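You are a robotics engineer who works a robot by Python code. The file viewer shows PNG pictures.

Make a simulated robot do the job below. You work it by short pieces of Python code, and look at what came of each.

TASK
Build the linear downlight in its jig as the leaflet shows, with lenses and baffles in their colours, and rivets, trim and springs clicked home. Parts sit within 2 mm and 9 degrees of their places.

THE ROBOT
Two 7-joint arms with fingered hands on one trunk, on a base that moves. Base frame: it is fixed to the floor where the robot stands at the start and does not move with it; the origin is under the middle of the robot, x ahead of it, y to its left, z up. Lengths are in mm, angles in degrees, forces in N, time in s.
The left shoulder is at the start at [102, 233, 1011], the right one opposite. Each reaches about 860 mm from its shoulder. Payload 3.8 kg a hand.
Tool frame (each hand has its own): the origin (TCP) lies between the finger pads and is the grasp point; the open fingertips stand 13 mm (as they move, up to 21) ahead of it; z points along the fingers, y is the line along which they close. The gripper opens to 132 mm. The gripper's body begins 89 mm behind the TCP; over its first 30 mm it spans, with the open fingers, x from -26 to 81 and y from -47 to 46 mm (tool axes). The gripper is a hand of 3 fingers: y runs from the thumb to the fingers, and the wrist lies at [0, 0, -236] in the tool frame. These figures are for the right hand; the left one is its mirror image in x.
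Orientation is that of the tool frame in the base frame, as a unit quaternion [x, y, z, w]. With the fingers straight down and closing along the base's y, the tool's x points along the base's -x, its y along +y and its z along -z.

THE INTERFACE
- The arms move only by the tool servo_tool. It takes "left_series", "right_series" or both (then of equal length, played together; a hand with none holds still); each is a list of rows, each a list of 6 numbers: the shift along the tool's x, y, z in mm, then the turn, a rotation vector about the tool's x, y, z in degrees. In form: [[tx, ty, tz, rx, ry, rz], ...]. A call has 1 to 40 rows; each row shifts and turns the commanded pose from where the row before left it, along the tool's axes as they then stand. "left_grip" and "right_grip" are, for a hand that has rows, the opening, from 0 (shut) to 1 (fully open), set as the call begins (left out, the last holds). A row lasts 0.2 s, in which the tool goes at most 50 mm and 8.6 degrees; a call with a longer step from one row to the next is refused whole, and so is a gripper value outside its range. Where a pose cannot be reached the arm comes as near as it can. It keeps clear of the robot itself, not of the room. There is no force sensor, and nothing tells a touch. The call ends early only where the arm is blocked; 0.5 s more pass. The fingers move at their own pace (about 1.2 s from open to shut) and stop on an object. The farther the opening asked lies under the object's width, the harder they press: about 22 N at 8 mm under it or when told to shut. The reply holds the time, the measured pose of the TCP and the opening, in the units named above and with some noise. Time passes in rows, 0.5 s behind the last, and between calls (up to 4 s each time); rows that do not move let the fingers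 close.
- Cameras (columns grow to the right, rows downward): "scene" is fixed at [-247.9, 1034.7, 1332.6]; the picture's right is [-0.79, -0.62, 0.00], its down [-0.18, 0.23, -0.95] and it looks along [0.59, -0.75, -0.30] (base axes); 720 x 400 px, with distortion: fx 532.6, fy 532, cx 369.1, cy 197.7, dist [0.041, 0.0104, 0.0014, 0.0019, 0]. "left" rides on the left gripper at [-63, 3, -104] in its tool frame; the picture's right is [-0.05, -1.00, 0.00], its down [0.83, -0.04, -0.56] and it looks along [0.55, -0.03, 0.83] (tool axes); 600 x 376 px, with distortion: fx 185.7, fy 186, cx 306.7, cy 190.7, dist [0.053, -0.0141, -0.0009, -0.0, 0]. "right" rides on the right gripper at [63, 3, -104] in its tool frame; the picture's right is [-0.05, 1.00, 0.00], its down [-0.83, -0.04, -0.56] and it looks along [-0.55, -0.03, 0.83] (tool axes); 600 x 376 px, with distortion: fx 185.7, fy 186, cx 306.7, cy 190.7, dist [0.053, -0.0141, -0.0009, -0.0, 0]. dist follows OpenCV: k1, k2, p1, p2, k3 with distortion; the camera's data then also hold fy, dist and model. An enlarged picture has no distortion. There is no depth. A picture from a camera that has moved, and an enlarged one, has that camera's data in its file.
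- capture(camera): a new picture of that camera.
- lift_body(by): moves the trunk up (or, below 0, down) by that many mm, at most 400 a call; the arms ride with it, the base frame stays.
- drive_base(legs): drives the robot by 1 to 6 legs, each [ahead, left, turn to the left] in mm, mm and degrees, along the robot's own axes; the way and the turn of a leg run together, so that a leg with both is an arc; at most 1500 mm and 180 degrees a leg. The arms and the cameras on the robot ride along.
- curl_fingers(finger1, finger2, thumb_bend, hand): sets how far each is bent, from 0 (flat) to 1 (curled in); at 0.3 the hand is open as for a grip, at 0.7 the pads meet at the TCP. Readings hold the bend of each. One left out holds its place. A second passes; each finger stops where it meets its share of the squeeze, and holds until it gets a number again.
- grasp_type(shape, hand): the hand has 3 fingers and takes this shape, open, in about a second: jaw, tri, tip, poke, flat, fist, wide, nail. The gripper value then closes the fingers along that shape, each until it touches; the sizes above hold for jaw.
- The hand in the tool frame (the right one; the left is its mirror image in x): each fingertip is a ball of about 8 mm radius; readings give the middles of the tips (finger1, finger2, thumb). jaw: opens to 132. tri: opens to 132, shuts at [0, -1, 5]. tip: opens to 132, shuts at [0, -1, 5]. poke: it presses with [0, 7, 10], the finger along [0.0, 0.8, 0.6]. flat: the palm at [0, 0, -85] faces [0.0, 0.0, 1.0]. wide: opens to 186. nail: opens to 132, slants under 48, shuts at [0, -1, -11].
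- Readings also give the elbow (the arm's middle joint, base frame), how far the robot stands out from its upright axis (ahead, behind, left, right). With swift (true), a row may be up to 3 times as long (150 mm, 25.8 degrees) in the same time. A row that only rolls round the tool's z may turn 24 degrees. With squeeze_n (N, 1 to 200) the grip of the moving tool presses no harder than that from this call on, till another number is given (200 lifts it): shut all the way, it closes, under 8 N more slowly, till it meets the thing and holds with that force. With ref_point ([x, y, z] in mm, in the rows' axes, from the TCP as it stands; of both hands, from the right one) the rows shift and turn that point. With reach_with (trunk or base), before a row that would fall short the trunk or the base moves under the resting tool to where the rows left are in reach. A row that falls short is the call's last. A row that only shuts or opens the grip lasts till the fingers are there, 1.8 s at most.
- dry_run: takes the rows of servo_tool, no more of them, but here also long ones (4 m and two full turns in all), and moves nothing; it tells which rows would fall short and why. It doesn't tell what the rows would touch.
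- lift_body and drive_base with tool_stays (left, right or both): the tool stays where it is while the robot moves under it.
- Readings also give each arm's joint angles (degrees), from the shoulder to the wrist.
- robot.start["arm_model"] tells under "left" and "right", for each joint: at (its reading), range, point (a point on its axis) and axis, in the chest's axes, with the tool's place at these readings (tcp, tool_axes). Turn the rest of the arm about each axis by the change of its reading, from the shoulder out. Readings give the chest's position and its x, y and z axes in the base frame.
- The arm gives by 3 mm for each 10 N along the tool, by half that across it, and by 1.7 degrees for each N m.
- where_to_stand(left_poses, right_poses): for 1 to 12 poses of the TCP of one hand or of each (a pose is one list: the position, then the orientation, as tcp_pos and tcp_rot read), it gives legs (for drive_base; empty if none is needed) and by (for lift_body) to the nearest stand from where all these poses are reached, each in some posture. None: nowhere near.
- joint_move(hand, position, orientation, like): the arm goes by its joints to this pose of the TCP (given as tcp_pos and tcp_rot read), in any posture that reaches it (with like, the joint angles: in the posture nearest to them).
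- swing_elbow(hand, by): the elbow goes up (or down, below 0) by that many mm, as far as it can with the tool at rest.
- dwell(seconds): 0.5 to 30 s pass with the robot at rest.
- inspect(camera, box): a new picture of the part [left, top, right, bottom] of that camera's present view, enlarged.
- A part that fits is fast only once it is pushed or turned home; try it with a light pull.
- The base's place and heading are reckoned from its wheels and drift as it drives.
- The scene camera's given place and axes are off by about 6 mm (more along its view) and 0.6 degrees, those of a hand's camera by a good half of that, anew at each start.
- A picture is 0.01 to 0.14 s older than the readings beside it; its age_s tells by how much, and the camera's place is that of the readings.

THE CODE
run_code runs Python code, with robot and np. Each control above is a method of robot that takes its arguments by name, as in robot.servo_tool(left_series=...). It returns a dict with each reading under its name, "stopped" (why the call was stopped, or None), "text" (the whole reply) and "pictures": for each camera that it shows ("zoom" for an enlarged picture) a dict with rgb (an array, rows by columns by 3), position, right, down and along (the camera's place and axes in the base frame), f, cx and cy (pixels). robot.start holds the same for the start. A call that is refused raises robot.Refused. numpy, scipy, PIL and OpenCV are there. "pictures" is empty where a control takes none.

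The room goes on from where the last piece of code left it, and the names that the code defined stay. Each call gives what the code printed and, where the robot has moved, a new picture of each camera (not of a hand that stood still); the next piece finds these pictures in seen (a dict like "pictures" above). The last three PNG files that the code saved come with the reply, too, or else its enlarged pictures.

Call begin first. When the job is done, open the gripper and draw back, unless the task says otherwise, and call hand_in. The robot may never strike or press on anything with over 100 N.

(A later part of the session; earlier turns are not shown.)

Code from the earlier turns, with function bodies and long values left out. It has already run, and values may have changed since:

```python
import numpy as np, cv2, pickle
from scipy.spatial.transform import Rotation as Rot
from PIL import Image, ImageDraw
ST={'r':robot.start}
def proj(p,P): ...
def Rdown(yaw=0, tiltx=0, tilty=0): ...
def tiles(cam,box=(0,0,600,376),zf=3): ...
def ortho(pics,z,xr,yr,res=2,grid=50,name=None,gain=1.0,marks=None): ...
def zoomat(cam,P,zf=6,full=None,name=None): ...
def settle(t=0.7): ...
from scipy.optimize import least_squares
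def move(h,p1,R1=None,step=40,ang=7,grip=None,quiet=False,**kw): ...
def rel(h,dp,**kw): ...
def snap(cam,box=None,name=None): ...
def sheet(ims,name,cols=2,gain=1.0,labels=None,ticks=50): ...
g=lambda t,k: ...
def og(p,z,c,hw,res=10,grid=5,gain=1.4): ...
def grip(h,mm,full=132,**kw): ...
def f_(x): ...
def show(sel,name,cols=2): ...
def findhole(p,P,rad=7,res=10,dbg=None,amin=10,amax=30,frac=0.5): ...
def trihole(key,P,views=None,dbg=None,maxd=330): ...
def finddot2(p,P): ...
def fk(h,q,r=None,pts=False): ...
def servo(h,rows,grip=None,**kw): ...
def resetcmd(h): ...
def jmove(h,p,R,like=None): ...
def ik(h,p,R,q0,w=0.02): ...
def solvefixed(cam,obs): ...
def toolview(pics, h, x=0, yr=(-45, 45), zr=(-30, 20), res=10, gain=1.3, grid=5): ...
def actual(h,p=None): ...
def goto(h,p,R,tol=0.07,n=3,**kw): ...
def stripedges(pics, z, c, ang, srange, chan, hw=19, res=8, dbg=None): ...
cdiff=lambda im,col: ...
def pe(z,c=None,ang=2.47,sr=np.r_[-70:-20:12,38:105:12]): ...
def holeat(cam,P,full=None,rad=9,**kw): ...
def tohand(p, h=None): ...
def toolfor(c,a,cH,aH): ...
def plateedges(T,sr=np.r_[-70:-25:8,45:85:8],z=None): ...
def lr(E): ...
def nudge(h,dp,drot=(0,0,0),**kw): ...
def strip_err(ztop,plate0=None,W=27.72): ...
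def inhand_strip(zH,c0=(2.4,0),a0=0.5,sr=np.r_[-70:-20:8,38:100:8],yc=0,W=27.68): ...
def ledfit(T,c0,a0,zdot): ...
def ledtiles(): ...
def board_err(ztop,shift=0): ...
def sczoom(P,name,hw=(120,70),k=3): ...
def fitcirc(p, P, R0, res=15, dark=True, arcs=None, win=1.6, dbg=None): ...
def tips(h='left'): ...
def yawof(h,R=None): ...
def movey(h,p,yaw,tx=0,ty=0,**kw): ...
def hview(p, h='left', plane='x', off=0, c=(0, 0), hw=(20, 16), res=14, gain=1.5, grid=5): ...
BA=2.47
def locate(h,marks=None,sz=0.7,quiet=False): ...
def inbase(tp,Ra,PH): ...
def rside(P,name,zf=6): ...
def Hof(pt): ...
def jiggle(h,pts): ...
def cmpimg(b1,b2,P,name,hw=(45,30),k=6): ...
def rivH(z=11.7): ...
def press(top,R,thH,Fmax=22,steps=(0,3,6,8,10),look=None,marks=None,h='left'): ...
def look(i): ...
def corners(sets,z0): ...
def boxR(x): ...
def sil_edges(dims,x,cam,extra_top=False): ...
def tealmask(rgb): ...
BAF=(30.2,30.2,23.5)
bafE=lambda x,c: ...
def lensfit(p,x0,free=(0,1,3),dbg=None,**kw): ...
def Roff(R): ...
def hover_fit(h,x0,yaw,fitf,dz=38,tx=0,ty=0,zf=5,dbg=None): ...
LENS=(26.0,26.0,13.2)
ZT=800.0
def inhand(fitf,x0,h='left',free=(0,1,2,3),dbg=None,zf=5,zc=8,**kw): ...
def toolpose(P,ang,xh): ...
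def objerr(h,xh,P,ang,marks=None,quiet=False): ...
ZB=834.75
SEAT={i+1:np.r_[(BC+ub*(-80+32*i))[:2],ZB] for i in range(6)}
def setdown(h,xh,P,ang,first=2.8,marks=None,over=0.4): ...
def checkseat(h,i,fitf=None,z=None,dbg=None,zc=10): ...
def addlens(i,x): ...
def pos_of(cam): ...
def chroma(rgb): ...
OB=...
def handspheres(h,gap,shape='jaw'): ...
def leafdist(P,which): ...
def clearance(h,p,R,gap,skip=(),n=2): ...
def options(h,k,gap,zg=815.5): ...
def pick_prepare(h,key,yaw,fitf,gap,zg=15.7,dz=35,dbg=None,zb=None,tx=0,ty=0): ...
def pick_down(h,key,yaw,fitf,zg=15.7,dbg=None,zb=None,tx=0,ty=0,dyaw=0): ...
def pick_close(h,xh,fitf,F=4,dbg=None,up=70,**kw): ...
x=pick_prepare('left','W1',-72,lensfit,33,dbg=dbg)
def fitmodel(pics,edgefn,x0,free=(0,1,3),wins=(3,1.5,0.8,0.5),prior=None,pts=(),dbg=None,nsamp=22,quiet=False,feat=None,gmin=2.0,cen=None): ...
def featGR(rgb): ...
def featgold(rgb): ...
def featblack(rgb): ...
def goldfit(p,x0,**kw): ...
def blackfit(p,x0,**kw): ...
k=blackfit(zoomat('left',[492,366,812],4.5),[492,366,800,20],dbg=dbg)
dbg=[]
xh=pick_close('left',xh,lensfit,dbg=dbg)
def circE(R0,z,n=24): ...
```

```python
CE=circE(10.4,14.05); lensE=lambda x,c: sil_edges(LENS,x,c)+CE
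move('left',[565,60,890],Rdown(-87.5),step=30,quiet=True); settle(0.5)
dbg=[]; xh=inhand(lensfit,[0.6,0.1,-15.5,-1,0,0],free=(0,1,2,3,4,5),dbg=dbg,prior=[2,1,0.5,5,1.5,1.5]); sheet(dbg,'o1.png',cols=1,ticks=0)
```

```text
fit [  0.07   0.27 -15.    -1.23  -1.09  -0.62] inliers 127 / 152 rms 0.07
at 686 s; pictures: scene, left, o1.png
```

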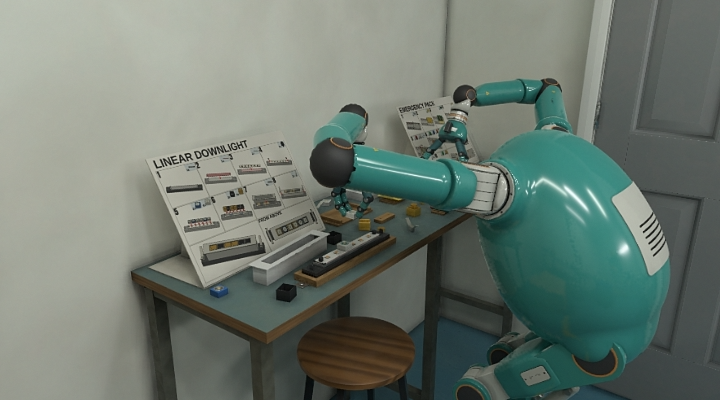

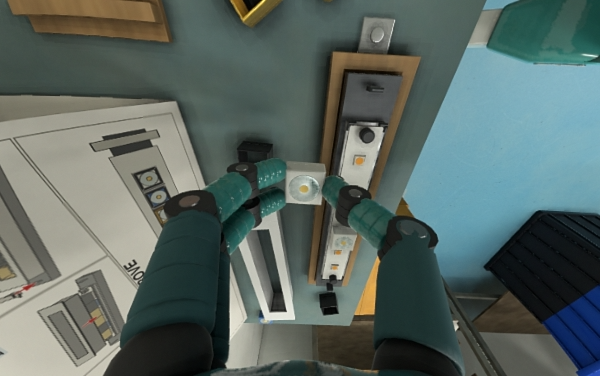

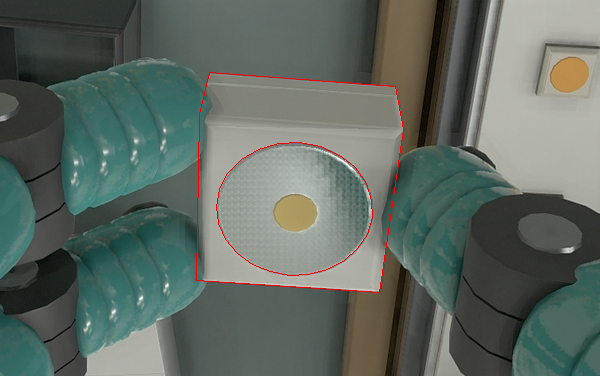

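```python
import inspect as _insp
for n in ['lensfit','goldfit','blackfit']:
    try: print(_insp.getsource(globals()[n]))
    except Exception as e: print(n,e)
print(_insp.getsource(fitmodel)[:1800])
print(xh, BA, ZT, ZB, BAF)
tips('left'); print(ST['r']['left_joint angles'])
```

```text
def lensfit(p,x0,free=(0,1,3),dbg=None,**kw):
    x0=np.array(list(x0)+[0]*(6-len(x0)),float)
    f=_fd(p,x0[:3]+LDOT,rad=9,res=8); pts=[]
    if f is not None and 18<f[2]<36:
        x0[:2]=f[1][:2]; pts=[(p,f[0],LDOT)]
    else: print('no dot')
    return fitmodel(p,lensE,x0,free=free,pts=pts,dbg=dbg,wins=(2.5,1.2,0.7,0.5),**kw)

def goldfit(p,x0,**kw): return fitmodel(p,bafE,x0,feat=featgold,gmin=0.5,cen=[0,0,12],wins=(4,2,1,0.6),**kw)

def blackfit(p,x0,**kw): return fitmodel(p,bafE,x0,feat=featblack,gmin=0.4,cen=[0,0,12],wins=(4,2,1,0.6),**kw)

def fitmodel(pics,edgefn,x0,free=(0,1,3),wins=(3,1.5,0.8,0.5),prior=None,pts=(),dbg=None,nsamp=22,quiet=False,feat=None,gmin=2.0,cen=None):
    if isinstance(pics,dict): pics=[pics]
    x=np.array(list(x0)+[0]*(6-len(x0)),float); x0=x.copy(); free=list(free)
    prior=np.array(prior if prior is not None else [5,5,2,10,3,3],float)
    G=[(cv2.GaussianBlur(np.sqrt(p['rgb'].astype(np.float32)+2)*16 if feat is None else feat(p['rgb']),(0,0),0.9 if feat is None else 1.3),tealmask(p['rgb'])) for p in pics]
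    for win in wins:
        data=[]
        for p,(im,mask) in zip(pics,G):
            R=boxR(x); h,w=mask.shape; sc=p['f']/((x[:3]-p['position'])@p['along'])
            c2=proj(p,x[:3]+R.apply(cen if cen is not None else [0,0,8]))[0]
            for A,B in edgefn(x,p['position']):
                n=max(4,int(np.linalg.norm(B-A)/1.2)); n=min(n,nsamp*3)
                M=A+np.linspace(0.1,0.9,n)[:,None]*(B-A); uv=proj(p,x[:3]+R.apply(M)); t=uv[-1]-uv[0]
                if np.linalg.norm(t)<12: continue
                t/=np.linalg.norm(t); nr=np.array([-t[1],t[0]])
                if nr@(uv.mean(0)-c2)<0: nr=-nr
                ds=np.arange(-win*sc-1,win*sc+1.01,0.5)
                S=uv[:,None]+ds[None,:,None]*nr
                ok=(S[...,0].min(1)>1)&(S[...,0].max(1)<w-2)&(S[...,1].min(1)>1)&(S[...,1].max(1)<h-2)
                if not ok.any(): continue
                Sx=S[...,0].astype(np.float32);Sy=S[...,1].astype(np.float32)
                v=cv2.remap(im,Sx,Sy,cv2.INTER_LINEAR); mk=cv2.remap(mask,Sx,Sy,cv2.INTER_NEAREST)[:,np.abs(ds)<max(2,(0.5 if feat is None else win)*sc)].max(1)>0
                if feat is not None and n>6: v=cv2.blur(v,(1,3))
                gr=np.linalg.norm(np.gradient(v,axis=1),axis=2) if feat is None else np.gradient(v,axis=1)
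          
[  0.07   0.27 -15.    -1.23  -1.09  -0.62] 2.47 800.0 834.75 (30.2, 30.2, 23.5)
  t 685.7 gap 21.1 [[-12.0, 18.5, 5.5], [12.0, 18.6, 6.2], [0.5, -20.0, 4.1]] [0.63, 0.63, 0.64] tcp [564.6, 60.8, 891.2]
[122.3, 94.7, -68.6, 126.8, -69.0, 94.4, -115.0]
at 686 s; pictures: none, as the robot has not moved
```

```python
h='left'; P=SEAT[1].copy(); ang=BA-180
p,R=toolpose(P,ang,xh); print(p,(R*Rot.from_quat([0,1,0,0]).inv()).as_euler('xyz',degrees=True))
r=move(h,[p[0],p[1],895],R,step=25)
assert not r['stopped']
r=move(h,p+[0,0,25],R,step=10); settle(0.5)
e,er=objerr(h,xh,P,ang)
p_=snap(h); Image.fromarray(p_['rgb']).save('a.png')
z=zoomat(h,P+[0,0,20],3,name='b.png')
```

```text
[507.63 219.57 849.74] [  0.6   -1.1  -86.31]
left cmd [507.63 219.57 895.  ] rpy [  0.6   -1.1  -86.31] err [-0.33  0.43  1.6 ] [ 0.19  0.07 -0.05] gap 21.6 q [116.5, 126.0, -70.7, 125.4, -66.6, 93.0, -147.3]
left cmd [507.63 219.57 874.74] rpy [  0.6   -1.1  -86.31] err [-0.23  0.03  1.76] [-0.05 -0.18 -0.05] gap 21.6 q [114.6, 126.7, -73.1, 127.0, -68.3, 88.8, -147.8]
locate left ['L2', 'D3'] shift [-0.84  0.1   0.38] res 0.01 true-cmd [-0.88  0.13  0.71]
  object - target [-0.82  0.1  25.71] rot [-0.11 -0.26  0.04]
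at 689 s; pictures: scene, left, a.png, b.png
```

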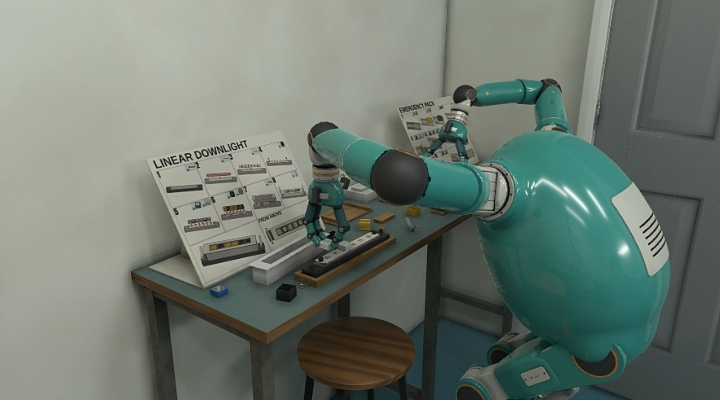

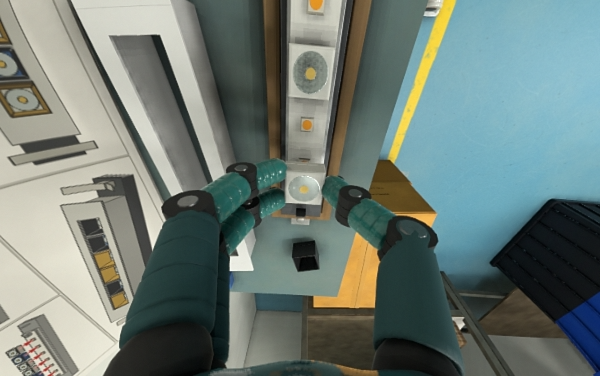

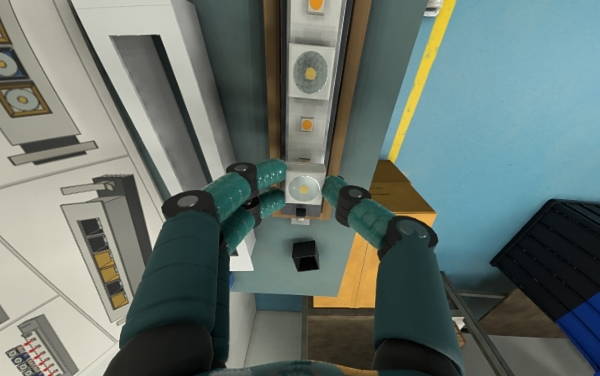

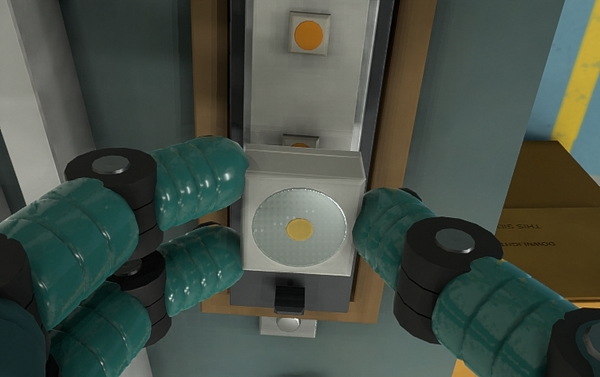

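```python
nudge(h,[-e[0],-e[1],-e[2]+6.5],step=5); settle(0.5)
e,er=objerr(h,xh,P,ang)
xh2=inhand(lensfit,xh,free=(0,1,2,3),prior=[2,1,0.5,5,1.5,1.5])
e,er=setdown(h,xh,P,ang)
tips(h)
z=zoomat(h,P+[0,0,10],4,name='b.png')
```

```text
locate left ['L2', 'D3'] shift [-0.75  0.71  0.42] res 0.01 true-cmd [-0.93  0.82  0.87]
  object - target [-0.06  0.69  6.66] rot [-0.15 -0.21  0.03]
fit [  0.03   0.27 -14.76  -0.96  -1.09  -0.62] inliers 135 / 164 rms 0.12
  object - target [-0.06  0.69  6.66] rot [-0.15 -0.21  0.03]
  object - target [0.65 0.07 2.65] rot [-0.12 -0.28  0.  ]
  object - target [-0.18 -0.53  2.69] rot [-0.12 -0.26  0.07]
  object - target [-0.5  -0.07 -0.44] rot [-0.14 -0.35  0.09]
  t 694.9 gap 22.4 [[-12.0, 18.5, 5.0], [12.6, 20.4, 5.6], [0.5, -20.0, 4.1]] [0.63, 0.63, 0.63] tcp [506.9, 219.2, 849.6]
at 695 s; pictures: scene, left, b.png
```

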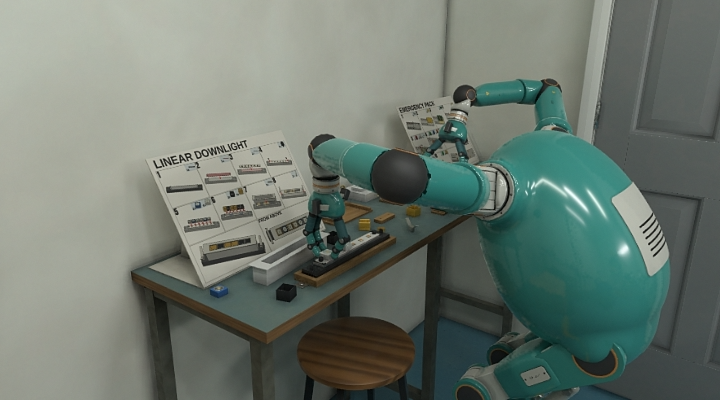

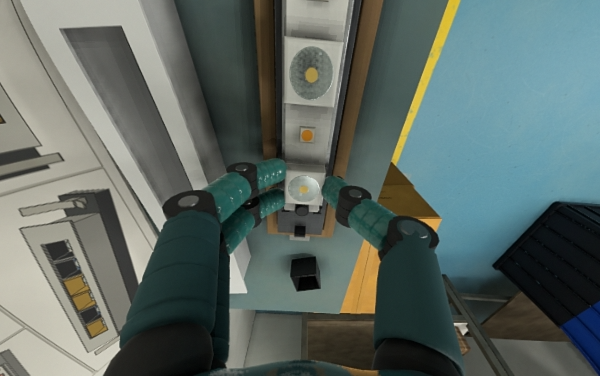

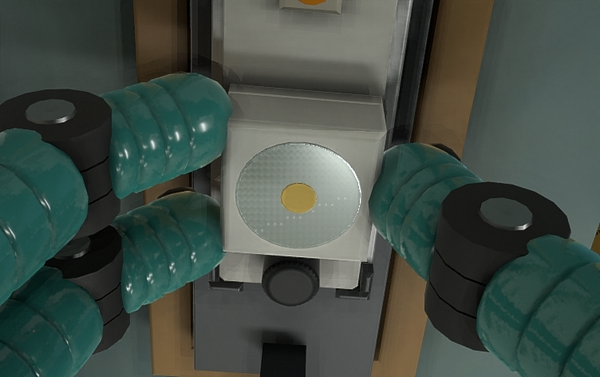

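```python
grip(h,33); settle(0.5); rel(h,[0,0,25],step=6,quiet=True); settle(0.5)
dbg=[]; x=checkseat(h,1,dbg=dbg); sheet(dbg,'a.png',cols=1,ticks=0)
```

```text
gap 30.7 [[-11.8, 24.4, 5.4], [12.1, 25.3, 5.5], [0.2, -24.9, 3.6]] [0.6, 0.6, 0.61]
seat 1 offset [-0.39  0.51 -1.49] yaw 0.13
at 698 s; pictures: scene, left, a.png
```

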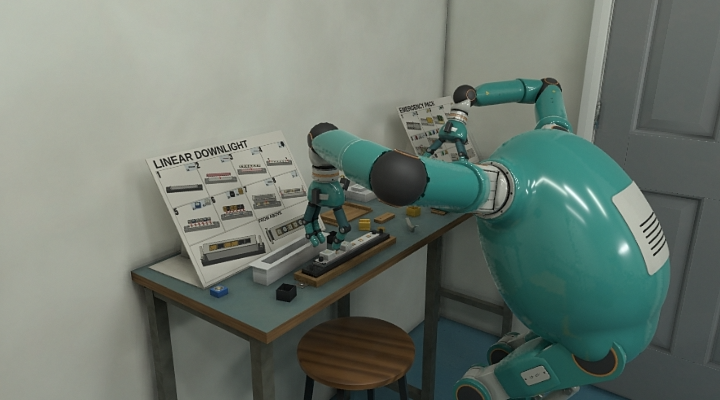

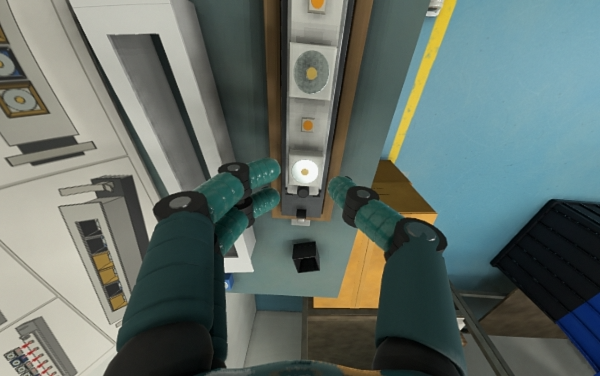

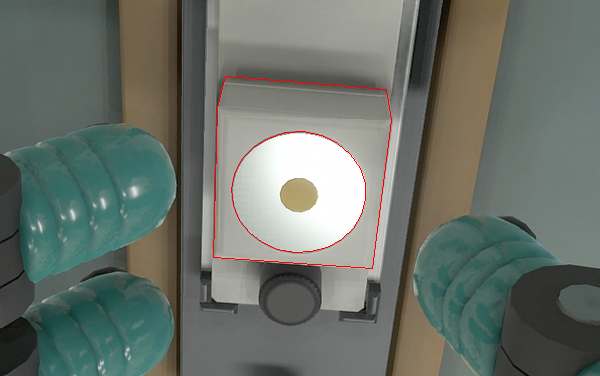

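```python
def checkseat2(h,i,dbg=None):
    tp,Ra,s=locate(h,quiet=True); P=SEAT[i].copy()
    p=zoomat(h,P+[0,0,10],5); p['position']=p['position']+s
    x=lensfit(p,np.r_[P,BA],free=(0,1,3),dbg=dbg,quiet=True); print('seat',i,'offset (z fixed)',x[:3]-P,'yaw %.2f'%(x[3]-BA)); return x
x=checkseat2(h,1)
addlens(1,x)
options(h,'B1',38)
rel(h,[0,0,35],step=15)
```

```text
seat 1 offset (z fixed) [-0.25 -0.27  0.  ] yaw -0.51
B1 yaw -88 [(-3.6, 'leaf1'), (62.1, 'trimflange')] ik err 38.8 [ 159.  114. -135.   84.  -87.   81. -172.]
B1 yaw 2 [(6.3, 'leaf1'), (18.2, 'trimflange')] ik err 0.0 [ 116.  108.  -97.   70.  -71.   82. -102.]
B1 yaw 92 [(0.5, 'leaf1'), (56.5, 'trimflange')] ik err 0.0 [116. 108. -97.  70. -71.  82. -12.]
B1 yaw 182 [(12.3, 'trimflange'), (18.7, 'trimbody')] ik err 0.0 [116. 108. -97.  70. -71.  82.  78.]
left cmd [507.93 218.98 908.57] rpy [  0.6   -1.1  -86.31] err [0.37 0.82 1.63] [-0.21 -0.34  0.11] gap 31.0 q [119.2, 125.5, -71.3, 124.5, -66.1, 95.1, -147.1]
at 699 s; pictures: scene, left, 2274_zoom.png, 2275_zoom.png, 2277_zoom.png
```

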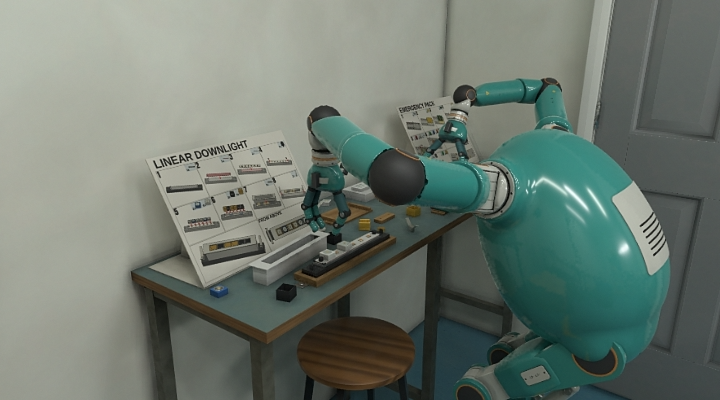

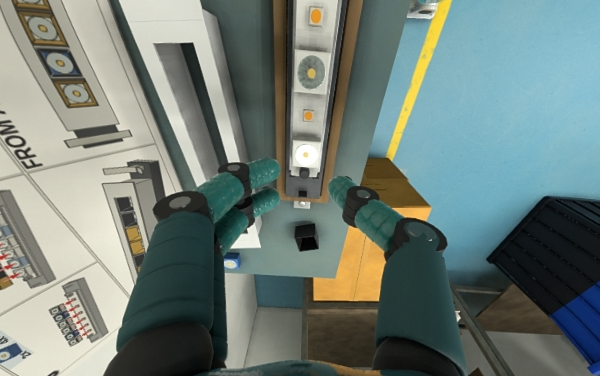

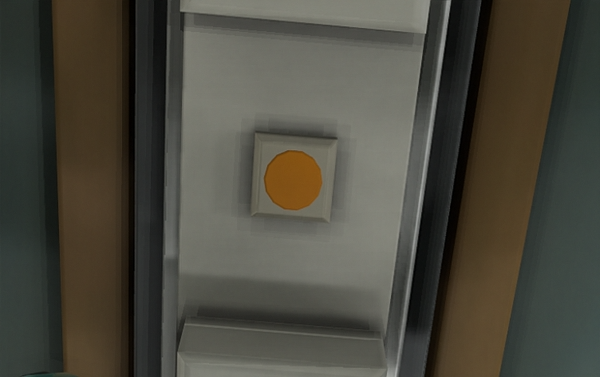

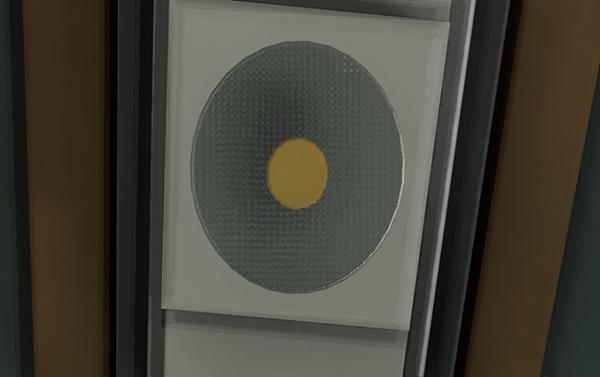

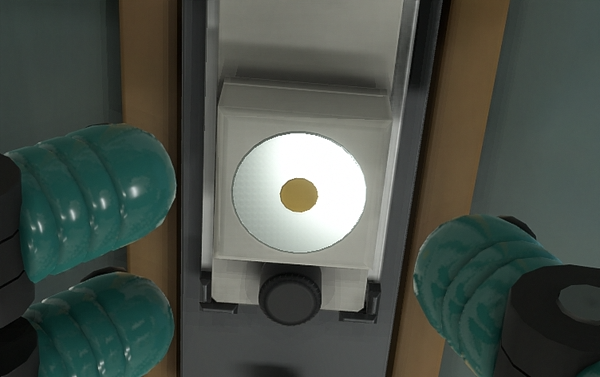

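```python
r=movey(h,[530,300,915],182,step=30); assert not r['stopped']
dbg=[]; x=pick_prepare(h,'B1',182,lensfit,38,dbg=dbg); sheet(dbg,'a.png',cols=1,ticks=0)
```

```text
left cmd [530. 300. 915.] rpy [   0.    0. -178.] err [-0.   0.6  2.8] [ 0.12 -0.11  0.29] gap 31.0 q [97.7, 127.0, -59.2, 108.4, -65.6, 92.7, 103.8]
gap 36.2 [[-12.4, 26.8, 4.7], [12.4, 26.9, 5.8], [-0.1, -27.2, 3.9]] [0.59, 0.59, 0.59]
fit [610.11 441.82 800.     2.3    0.     0.  ] inliers 22 / 25 rms 0.10
at 712 s; pictures: scene, left, a.png
```

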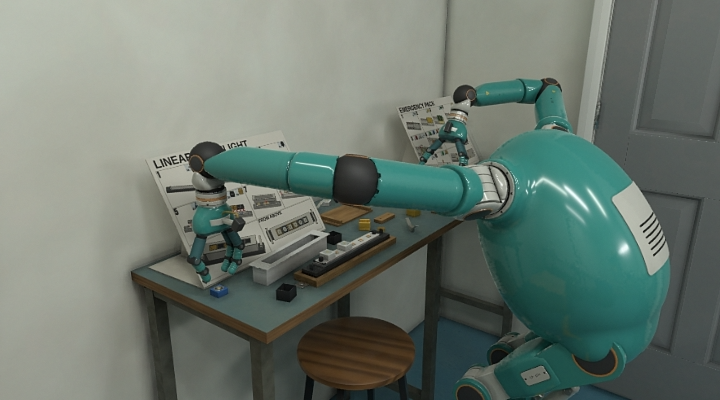

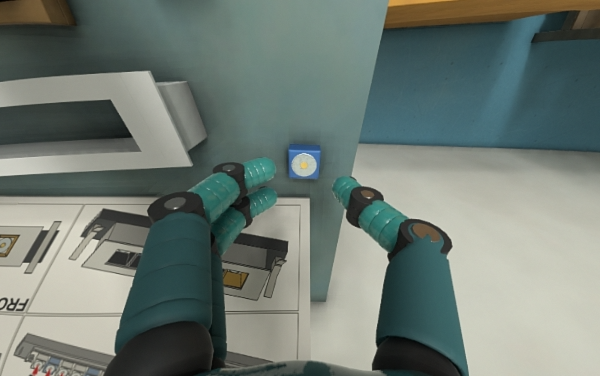

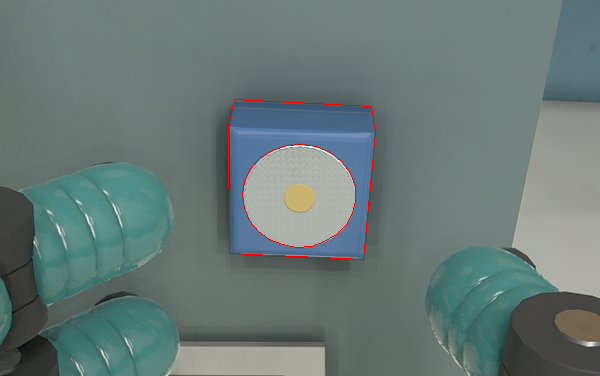

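```python
p=zoomat(h,[610,442,810],4.5)
m=tealmask(p['rgb']); Image.fromarray((m>0).astype(np.uint8)*255).save('a.png')
for uv in [(300,120),(240,240),(100,220),(480,300),(450,100)]: print(uv,p['rgb'][uv[1],uv[0]],cv2.cvtColor(p['rgb'],cv2.COLOR_RGB2HSV)[uv[1],uv[0]])
```

```text
(300, 120) [34 58 87] [106 155  87]
(240, 240) [ 46  73 109] [107 147 109]
(100, 220) [ 52 101  93] [ 85 124 101]
(480, 300) [29 78 72] [ 86 160  78]
(450, 100) [64 80 78] [86 51 80]
at 712 s; pictures: a.png
```

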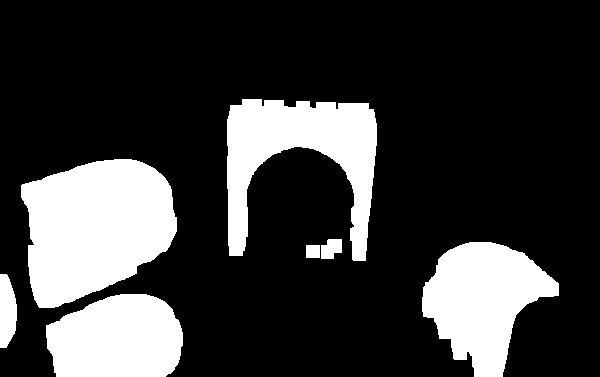

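```python
def tealmask(rgb):
    f=rgb.astype(np.float32); m=((f[...,1]-f[...,0])/(f[...,1]+8)>0.33)&(f[...,2]<1.15*f[...,1]+2)
    m=cv2.morphologyEx(m.astype(np.uint8),cv2.MORPH_OPEN,np.ones((5,5),np.uint8))
    return cv2.dilate(m,np.ones((9,9),np.uint8))
x=lensfit(p,[610,442,800,2.3]); OB['B1']=(x[0],x[1],*OB['B1'][2:6],x[3])
dbg=[]; xh=pick_down(h,'B1',182,lensfit,dbg=dbg); sheet(dbg,'a.png',cols=1,ticks=0)
```

```text
fit [610.14 441.81 800.     1.87   0.     0.  ] inliers 86 / 122 rms 0.12
clearance [(12.3, 'trimflange'), (18.7, 'trimbody')]
fit [610.94 441.71 798.62   2.77   0.     0.  ] inliers 178 / 178 rms 0.07
correction [ 0.51 -0.52 -2.05]
left cmd [610.66 440.79 813.65] rpy [   0.      0.   -178.13] err [-0.26  2.01  2.05] [-0.    0.11  0.31] gap 36.3 q [83.3, 108.1, -62.0, 69.7, -71.7, 84.1, 78.2]
fit [610.58 441.9  798.55   2.66   0.     0.  ] inliers 202 / 202 rms 0.07
in hand before closing [  0.75   0.06 -15.59   0.59   0.06   0.19]
at 715 s; pictures: scene, left, a.png
```

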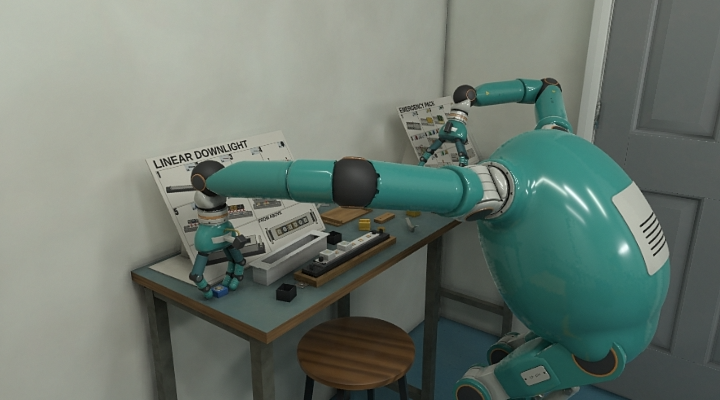

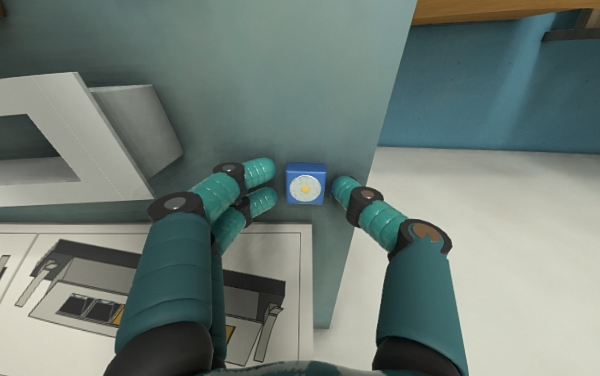

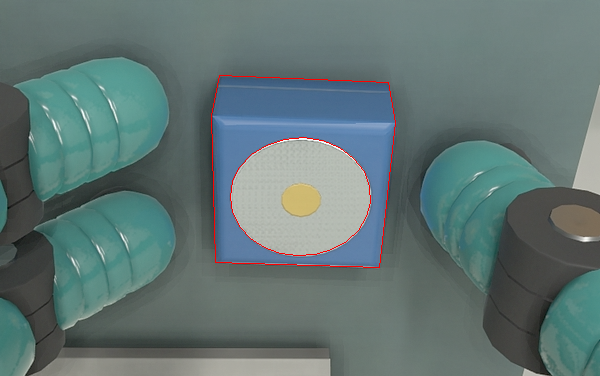

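```python
dbg=[]; xh=pick_close(h,xh,lensfit,F=4,dbg=dbg,up=80,prior=[2,1,0.5,5,1.5,1.5]); sheet(dbg,'a.png',cols=1,ticks=0)
```

```text
gap 18.9 [[-11.5, 19.9, 6.3], [12.4, 19.8, 5.4], [-0.2, -19.1, 4.4]] [0.63, 0.63, 0.64]
  t 719.7 gap 19.0 [[-11.5, 19.9, 6.3], [12.4, 19.8, 5.4], [-0.2, -19.1, 4.4]] [0.63, 0.63, 0.64] tcp [610.5, 441.3, 896.2]
fit [  0.06  -0.19 -15.78   2.01  -1.15   0.18] inliers 143 / 161 rms 0.05
at 720 s; pictures: scene, left, a.png
```

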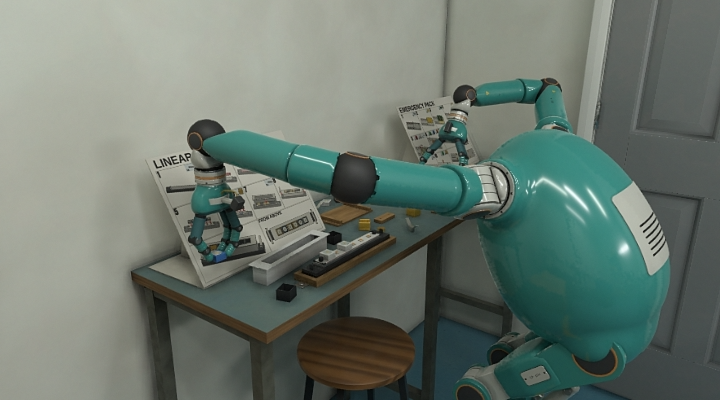

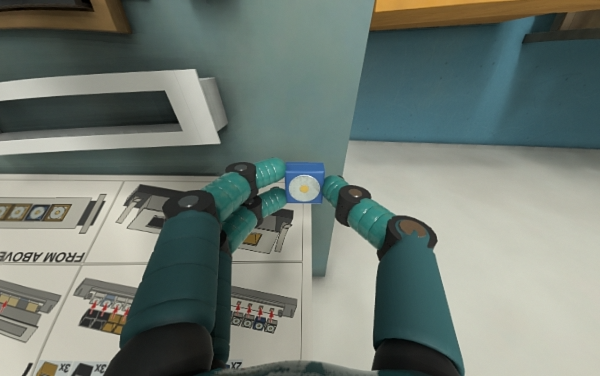

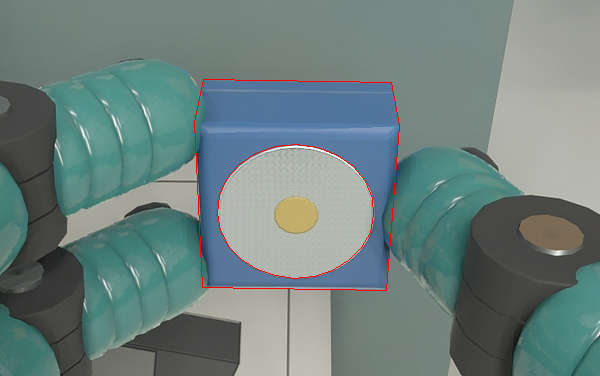

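```python
def lens_hover(h,xh,i,ang,zt=895):
    P=SEAT[i].copy(); p,R=toolpose(P,ang,xh); yaw=90+ang
    r=movey(h,[p[0],p[1],zt],yaw,step=25,quiet=True); assert not r['stopped']
    r=move(h,p+[0,0,25],R,step=10); assert not r['stopped']; settle(0.5)
    e,er=objerr(h,xh,P,ang)
    assert np.abs(e[:2]).max()<3.5
    nudge(h,[-e[0],-e[1],-e[2]+17],drot=[0,0,-er[2]] ,step=5); settle(0.5)
    return objerr(h,xh,P,ang)
P=SEAT[2].copy(); ang=BA
rel(h,[-50,-30,5],step=20,quiet=True)
e,er=lens_hover(h,xh,2,ang)
dbg=[]; xh2=inhand(lensfit,xh,free=(0,1,2,3),prior=[2,1,0.5,5,1.5,1.5],dbg=dbg); sheet(dbg,'a.png',cols=1,ticks=0)
```

```text
left cmd [509.03 186.92 875.53] rpy [-0.14 -1.16 90.46] err [ 0.17 -0.02  1.57] [ 0.06 -0.11  0.03] gap 19.0 q [101.4, 122.8, -58.4, 130.6, -67.2, 87.7, 37.3]
locate left ['L4', 'L5', 'L6', 'D1'] shift [-0.36 -0.2   0.72] res 0.09 true-cmd [-0.28 -0.29  1.26]
  object - target [-0.26 -0.28 26.26] rot [ 0.02 -0.09  0.09]
locate left ['L4', 'L5', 'L6', 'D3', 'D1'] shift [-0.22 -0.57  0.88] res 0.08 true-cmd [-0.31 -0.44  1.15]
  object - target [-0.04 -0.15 16.89] rot [ 0.05 -0.03  0.06]
fit [  0.06  -0.34 -15.74   1.99  -1.15   0.18] inliers 140 / 163 rms 0.07
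at 726 s; pictures: scene, left, a.png
```

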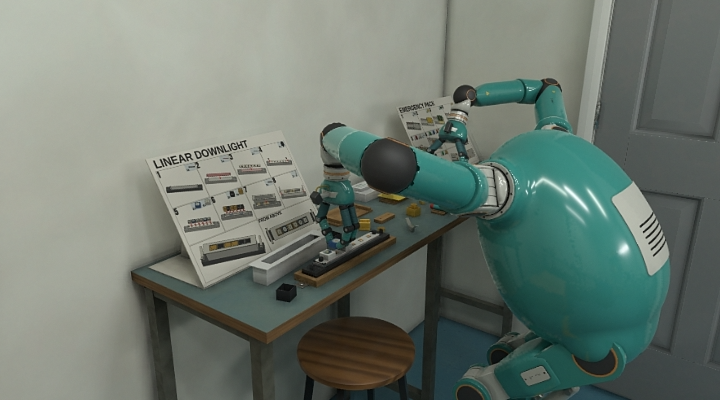

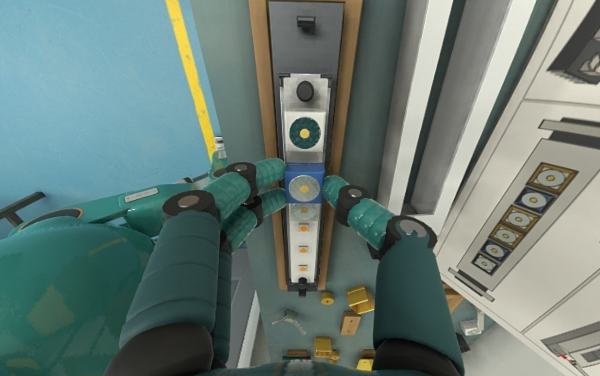

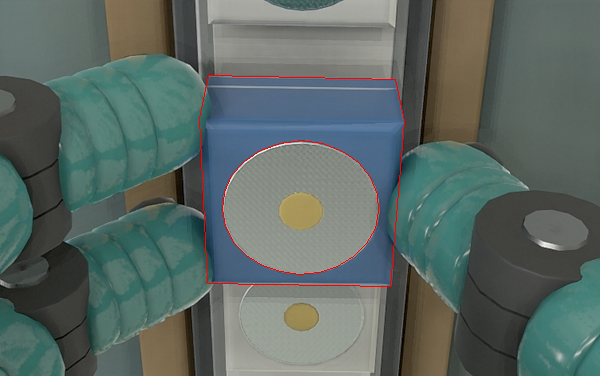

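```python
def lens_set(h,xh,i,ang,e):
    P=SEAT[i].copy()
    nudge(h,[-e[0],-e[1],-e[2]+6.5],step=4); settle(0.5)
    e,er=setdown(h,xh,P,ang); tips(h)
    xh3=inhand(lensfit,xh,h=h,free=(0,1,2,3),prior=[2,1,1.5,5,1.5,1.5])
    return e
e=lens_set(h,xh,2,ang,e)
grip(h,33); settle(0.5); rel(h,[0,0,25],step=6,quiet=True); settle(0.5)
dbg=[]; x=checkseat(h,2,dbg=dbg); x=checkseat2(h,2); sheet(dbg,'a.png',cols=1,ticks=0)
```

```text
object - target [-0.06 -0.35  6.5 ] rot [0.   0.02 0.14]
  object - target [0.1  1.11 3.33] rot [ 0.04 -0.07  0.08]
  object - target [0.76 0.34 3.34] rot [ 0.05 -0.05  0.07]
  object - target [ 0.11 -0.37 -0.1 ] rot [ 0.05 -0.03  0.11]
  t 731.5 gap 20.6 [[-11.5, 19.9, 6.3], [12.4, 19.8, 5.4], [-0.3, -19.6, 3.7]] [0.63, 0.63, 0.64] tcp [510.2, 187.6, 850.9]
fit [ -0.39  -0.14 -15.23   0.82  -1.15   0.18] inliers 125 / 151 rms 0.08
gap 32.9 [[-11.8, 25.7, 5.9], [11.3, 25.2, 5.2], [-0.3, -25.0, 4.7]] [0.6, 0.6, 0.6]
seat 2 offset [-0.28  0.05  0.86] yaw -7.37
seat 2 offset (z fixed) [-0.25 -0.39  0.  ] yaw -0.24
at 735 s; pictures: scene, left, a.png
```

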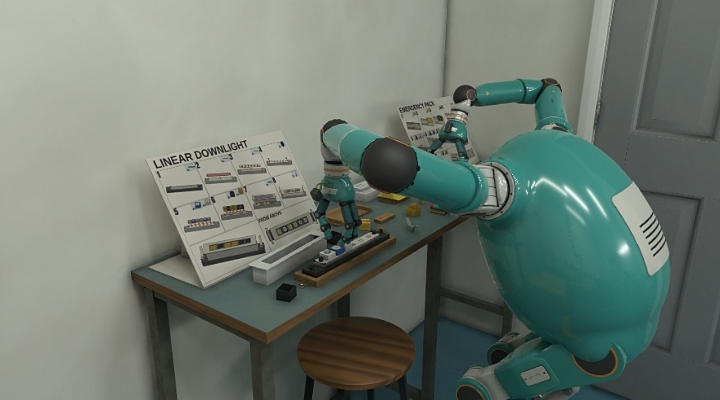

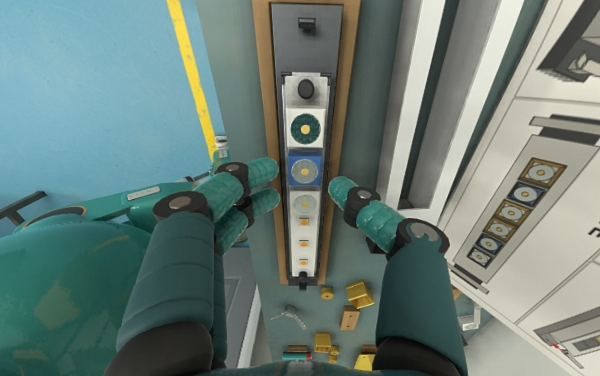

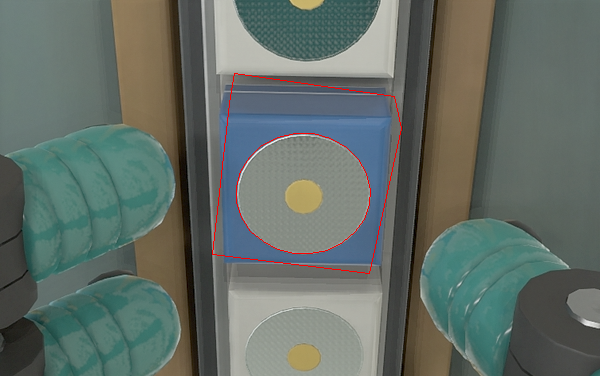

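```python
addlens(2,x)
rel(h,[0,0,45],step=15,quiet=True)
r=movey(h,[600,0,930],140,step=30); assert not r['stopped']
r=movey(h,[745,-135,920],180,step=30); settle(0.5)
print(ST['r']['text'])
p=snap(h)
T=tiles('left',box=(100,60,500,330),zf=3)
ortho(T,800,(740,900),(-260,-10),res=4,grid=20,name='a.png',gain=1.3)
```

```text
left cmd [600.  -0. 930.] rpy [  0.   0. 140.] err [-1.4  0.9  0.9] [0.04 0.11 0.38] gap 33.1 q [120.4, 77.3, -56.0, 115.3, -69.4, 106.1, 120.9]
left cmd [ 745. -135.  920.] rpy [  0.   0. 180.] err [0.1 1.  4.7] [ 0.23 -0.23 -0.11] gap 33.1 q [133.4, 45.9, -75.1, 71.8, -77.7, 100.7, 147.1]
time: 740.5
left_tcp_pos: [745.1, -133.7, 924.7]
left_tcp_rot: [1.0, -0.001, 0.003, -0.002]
left_finger_gap: 33.1
left_shape: jaw
left_bend: [0.6, 0.6, 0.6]
left_fingertips: [[-11.8, 25.7, 5.9], [11.3, 25.2, 5.2], [-0.3, -25.0, 4.7]]
left_joint angles: [133.3, 46.0, -75.1, 72.2, -77.7, 100.5, 147.2]
left_elbow: [561.8, 95.2, 1098.5]
right_tcp_pos: [541.3, -329.2, 928.7]
right_tcp_rot: [-0.682, 0.684, 0.183, 0.184]
right_finger_gap: 132.0
right_shape: jaw
right_bend: [0.3, 0.3, 0.3]
right_fingertips: [[11.7, 73.6, 5.0], [-11.9, 74.4, 5.1], [-0.2, -74.7, 4.0]]
right_joint angles: [152.6, 95.3, -100.7, 131.0, -50.7, 61.2, 59.5]
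right_elbow: [382.1, -700.9, 1131.9]
trunk travel left (down, up): [-300.0, 181.0]
robot x, y, heading: [153.0, -200.8, 0.1]
stands out: [640.0, 289.0, 363.0, 574.0]
chest position: [207.8, -198.5, 1002.0]
chest axes: [[0.8432, -0.0034, -0.5376], [0.0041, 1.0, 0.0], [0.5376, -0.0021, 0.8432]]
at 740 s; pictures: scene, left, a.png
```

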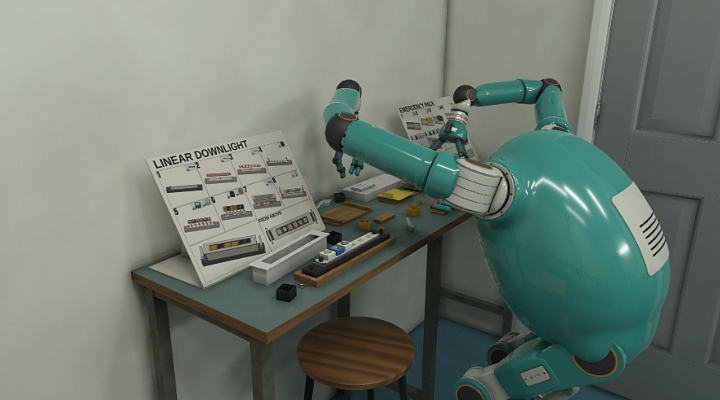

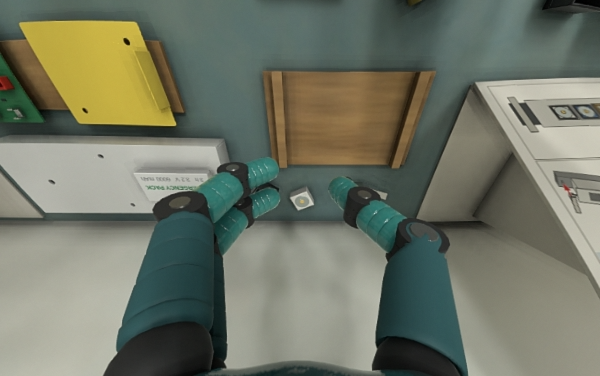

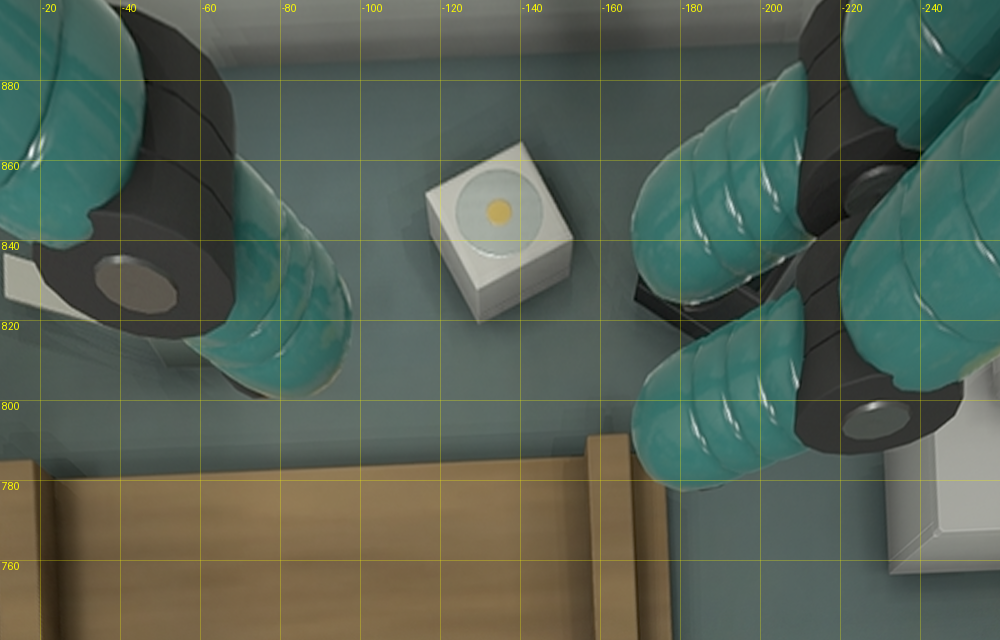

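```python
grip(h,132,squeeze_n=200); move(h,[765,-155,915],step=20); settle(0.5)
T=tiles('left',box=(130,100,470,290),zf=4)
ortho(T,800,(750,910),(-270,-20),res=4,grid=20,name='a.png',gain=1.3)
dbg=[]
p=zoomat(h,[837,-133,810],6); x=lensfit(p,[837,-133.5,800,27],dbg=dbg); OB['W3']=(x[0],x[1],800,814,26,26,x[3])
p=zoomat(h,[830,-187,810],6); x=blackfit(p,[830,-187,800,55],dbg=dbg)
sheet(dbg,'b.png',cols=2,ticks=0)
```

```text
gap 131.4 [[-11.7, 73.5, 5.2], [12.0, 73.5, 5.0], [-0.1, -74.8, 3.7]] [0.3, 0.3, 0.3]
left cmd [ 765. -155.  915.] rpy [  0.   0. 180.] err [-0.3  0.3  3.2] [ 0.11 -0.34 -0.11] gap 131.4 q [133.8, 40.3, -75.9, 63.0, -79.1, 100.4, 143.5]
fit [ 836.7  -135.2   800.     27.11    0.      0.  ] inliers 80 / 106 rms 0.12
fit [ 829.62 -189.81  800.     56.2     0.      0.  ] inliers 121 / 135 rms 0.13
at 743 s; pictures: scene, left, a.png, b.png
```

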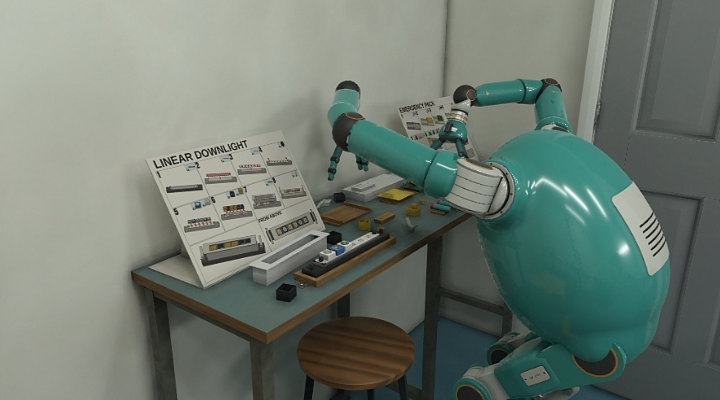

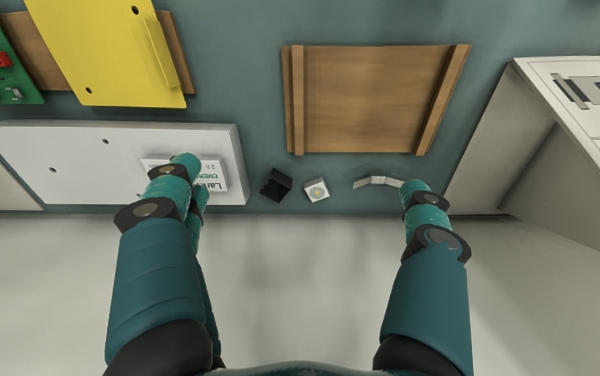

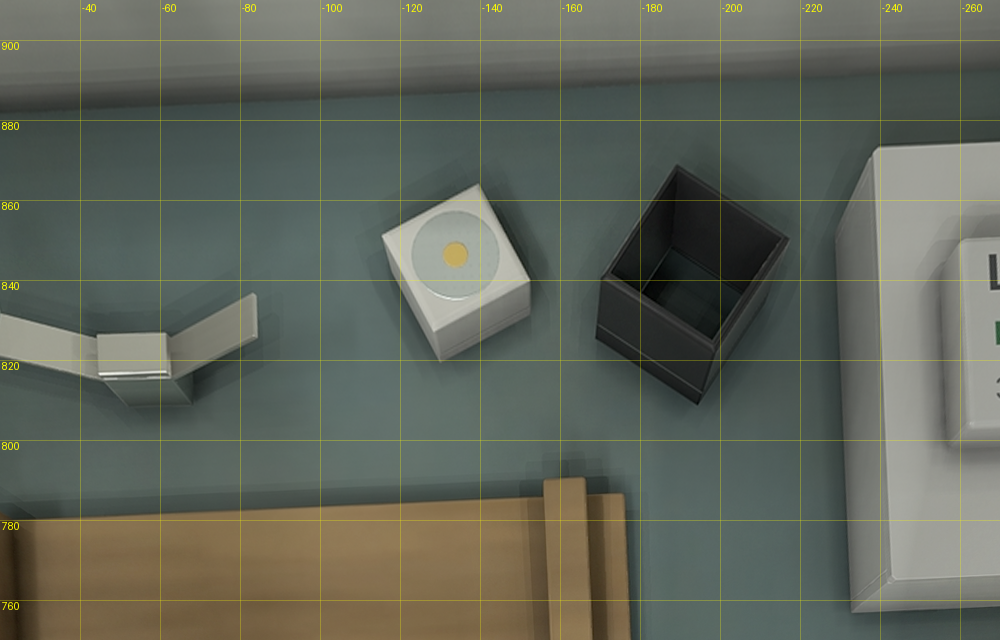

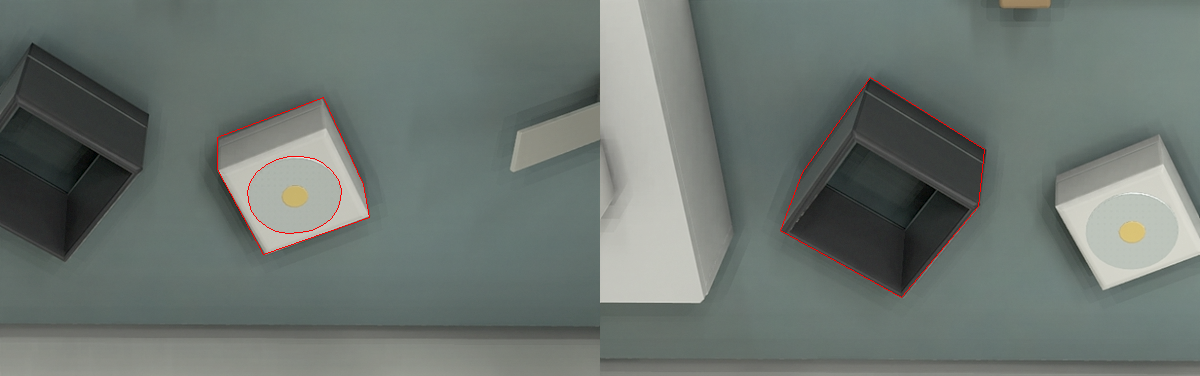

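```python
OB['K3']=(829.6,-189.8,800,824,30.5,30.5,56.2)
TA=tiles('left',box=(60,100,300,230),zf=4)
move(h,[735,-215,915],step=20); settle(0.5)
TB=tiles('left',box=(130,100,370,250),zf=4)
ims=[]
for T_ in (TA,TB):
    ortho(T_,831,(740,870),(-320,-210),res=4,grid=10,name='tmp.png',gain=1.2); ims.append(np.array(Image.open('tmp.png')))
sheet(ims,'a.png',ticks=0)
for j in robot.start['arm_model']['left']['joints'] if 'joints' in robot.start['arm_model']['left'] else []: print(j['range'])
print(robot.start['arm_model']['left'] if 'joints' not in robot.start['arm_model']['left'] else '')
```

```text
left cmd [ 735. -215.  915.] rpy [  0.   0. 180.] err [-0.7  1.7  2.3] [ 0.11 -0.34 -0.11] gap 131.4 q [135.4, 34.3, -75.5, 64.5, -78.2, 99.7, 151.4]
{'at': [134.95, 49.29, -58.37, 85.57, -73.29, 115.16, -17.11], 'range': [[-66.0, 170.0], [-23.0, 147.0], [-147.0, 147.0], [2.0, 144.0], [-164.0, 164.0], [-115.0, 115.0], [-172.0, 172.0]], 'point': [[20.0, 173.9, 0.0], [34.4, 232.6, 33.3], [92.4, 264.6, 103.7], [226.2, 312.8, 281.4], [243.7, 242.3, 349.7], [242.9, 67.2, 451.2], [272.5, 67.2, 404.9]], 'axis': [[0.0, -0.9553, -0.2955], [-0.7065, -0.2091, 0.6761], [-0.5995, -0.3307, -0.7288], [0.7988, -0.3045, -0.5189], [0.0038, 0.865, -0.5018], [0.8059, 0.2944, 0.5137], [-0.5375, 0.0, 0.8432]], 'slides': [False, False, False, False, False, False, False], 'tcp': [369.9, 67.2, 251.9], 'tool_axes': [[-0.8432, -0.0003, -0.5375], [-0.0002, 1.0, -0.0002], [0.5375, 0.0, -0.8432]]}
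at 745 s; pictures: scene, left, tmp.png, a.png
```

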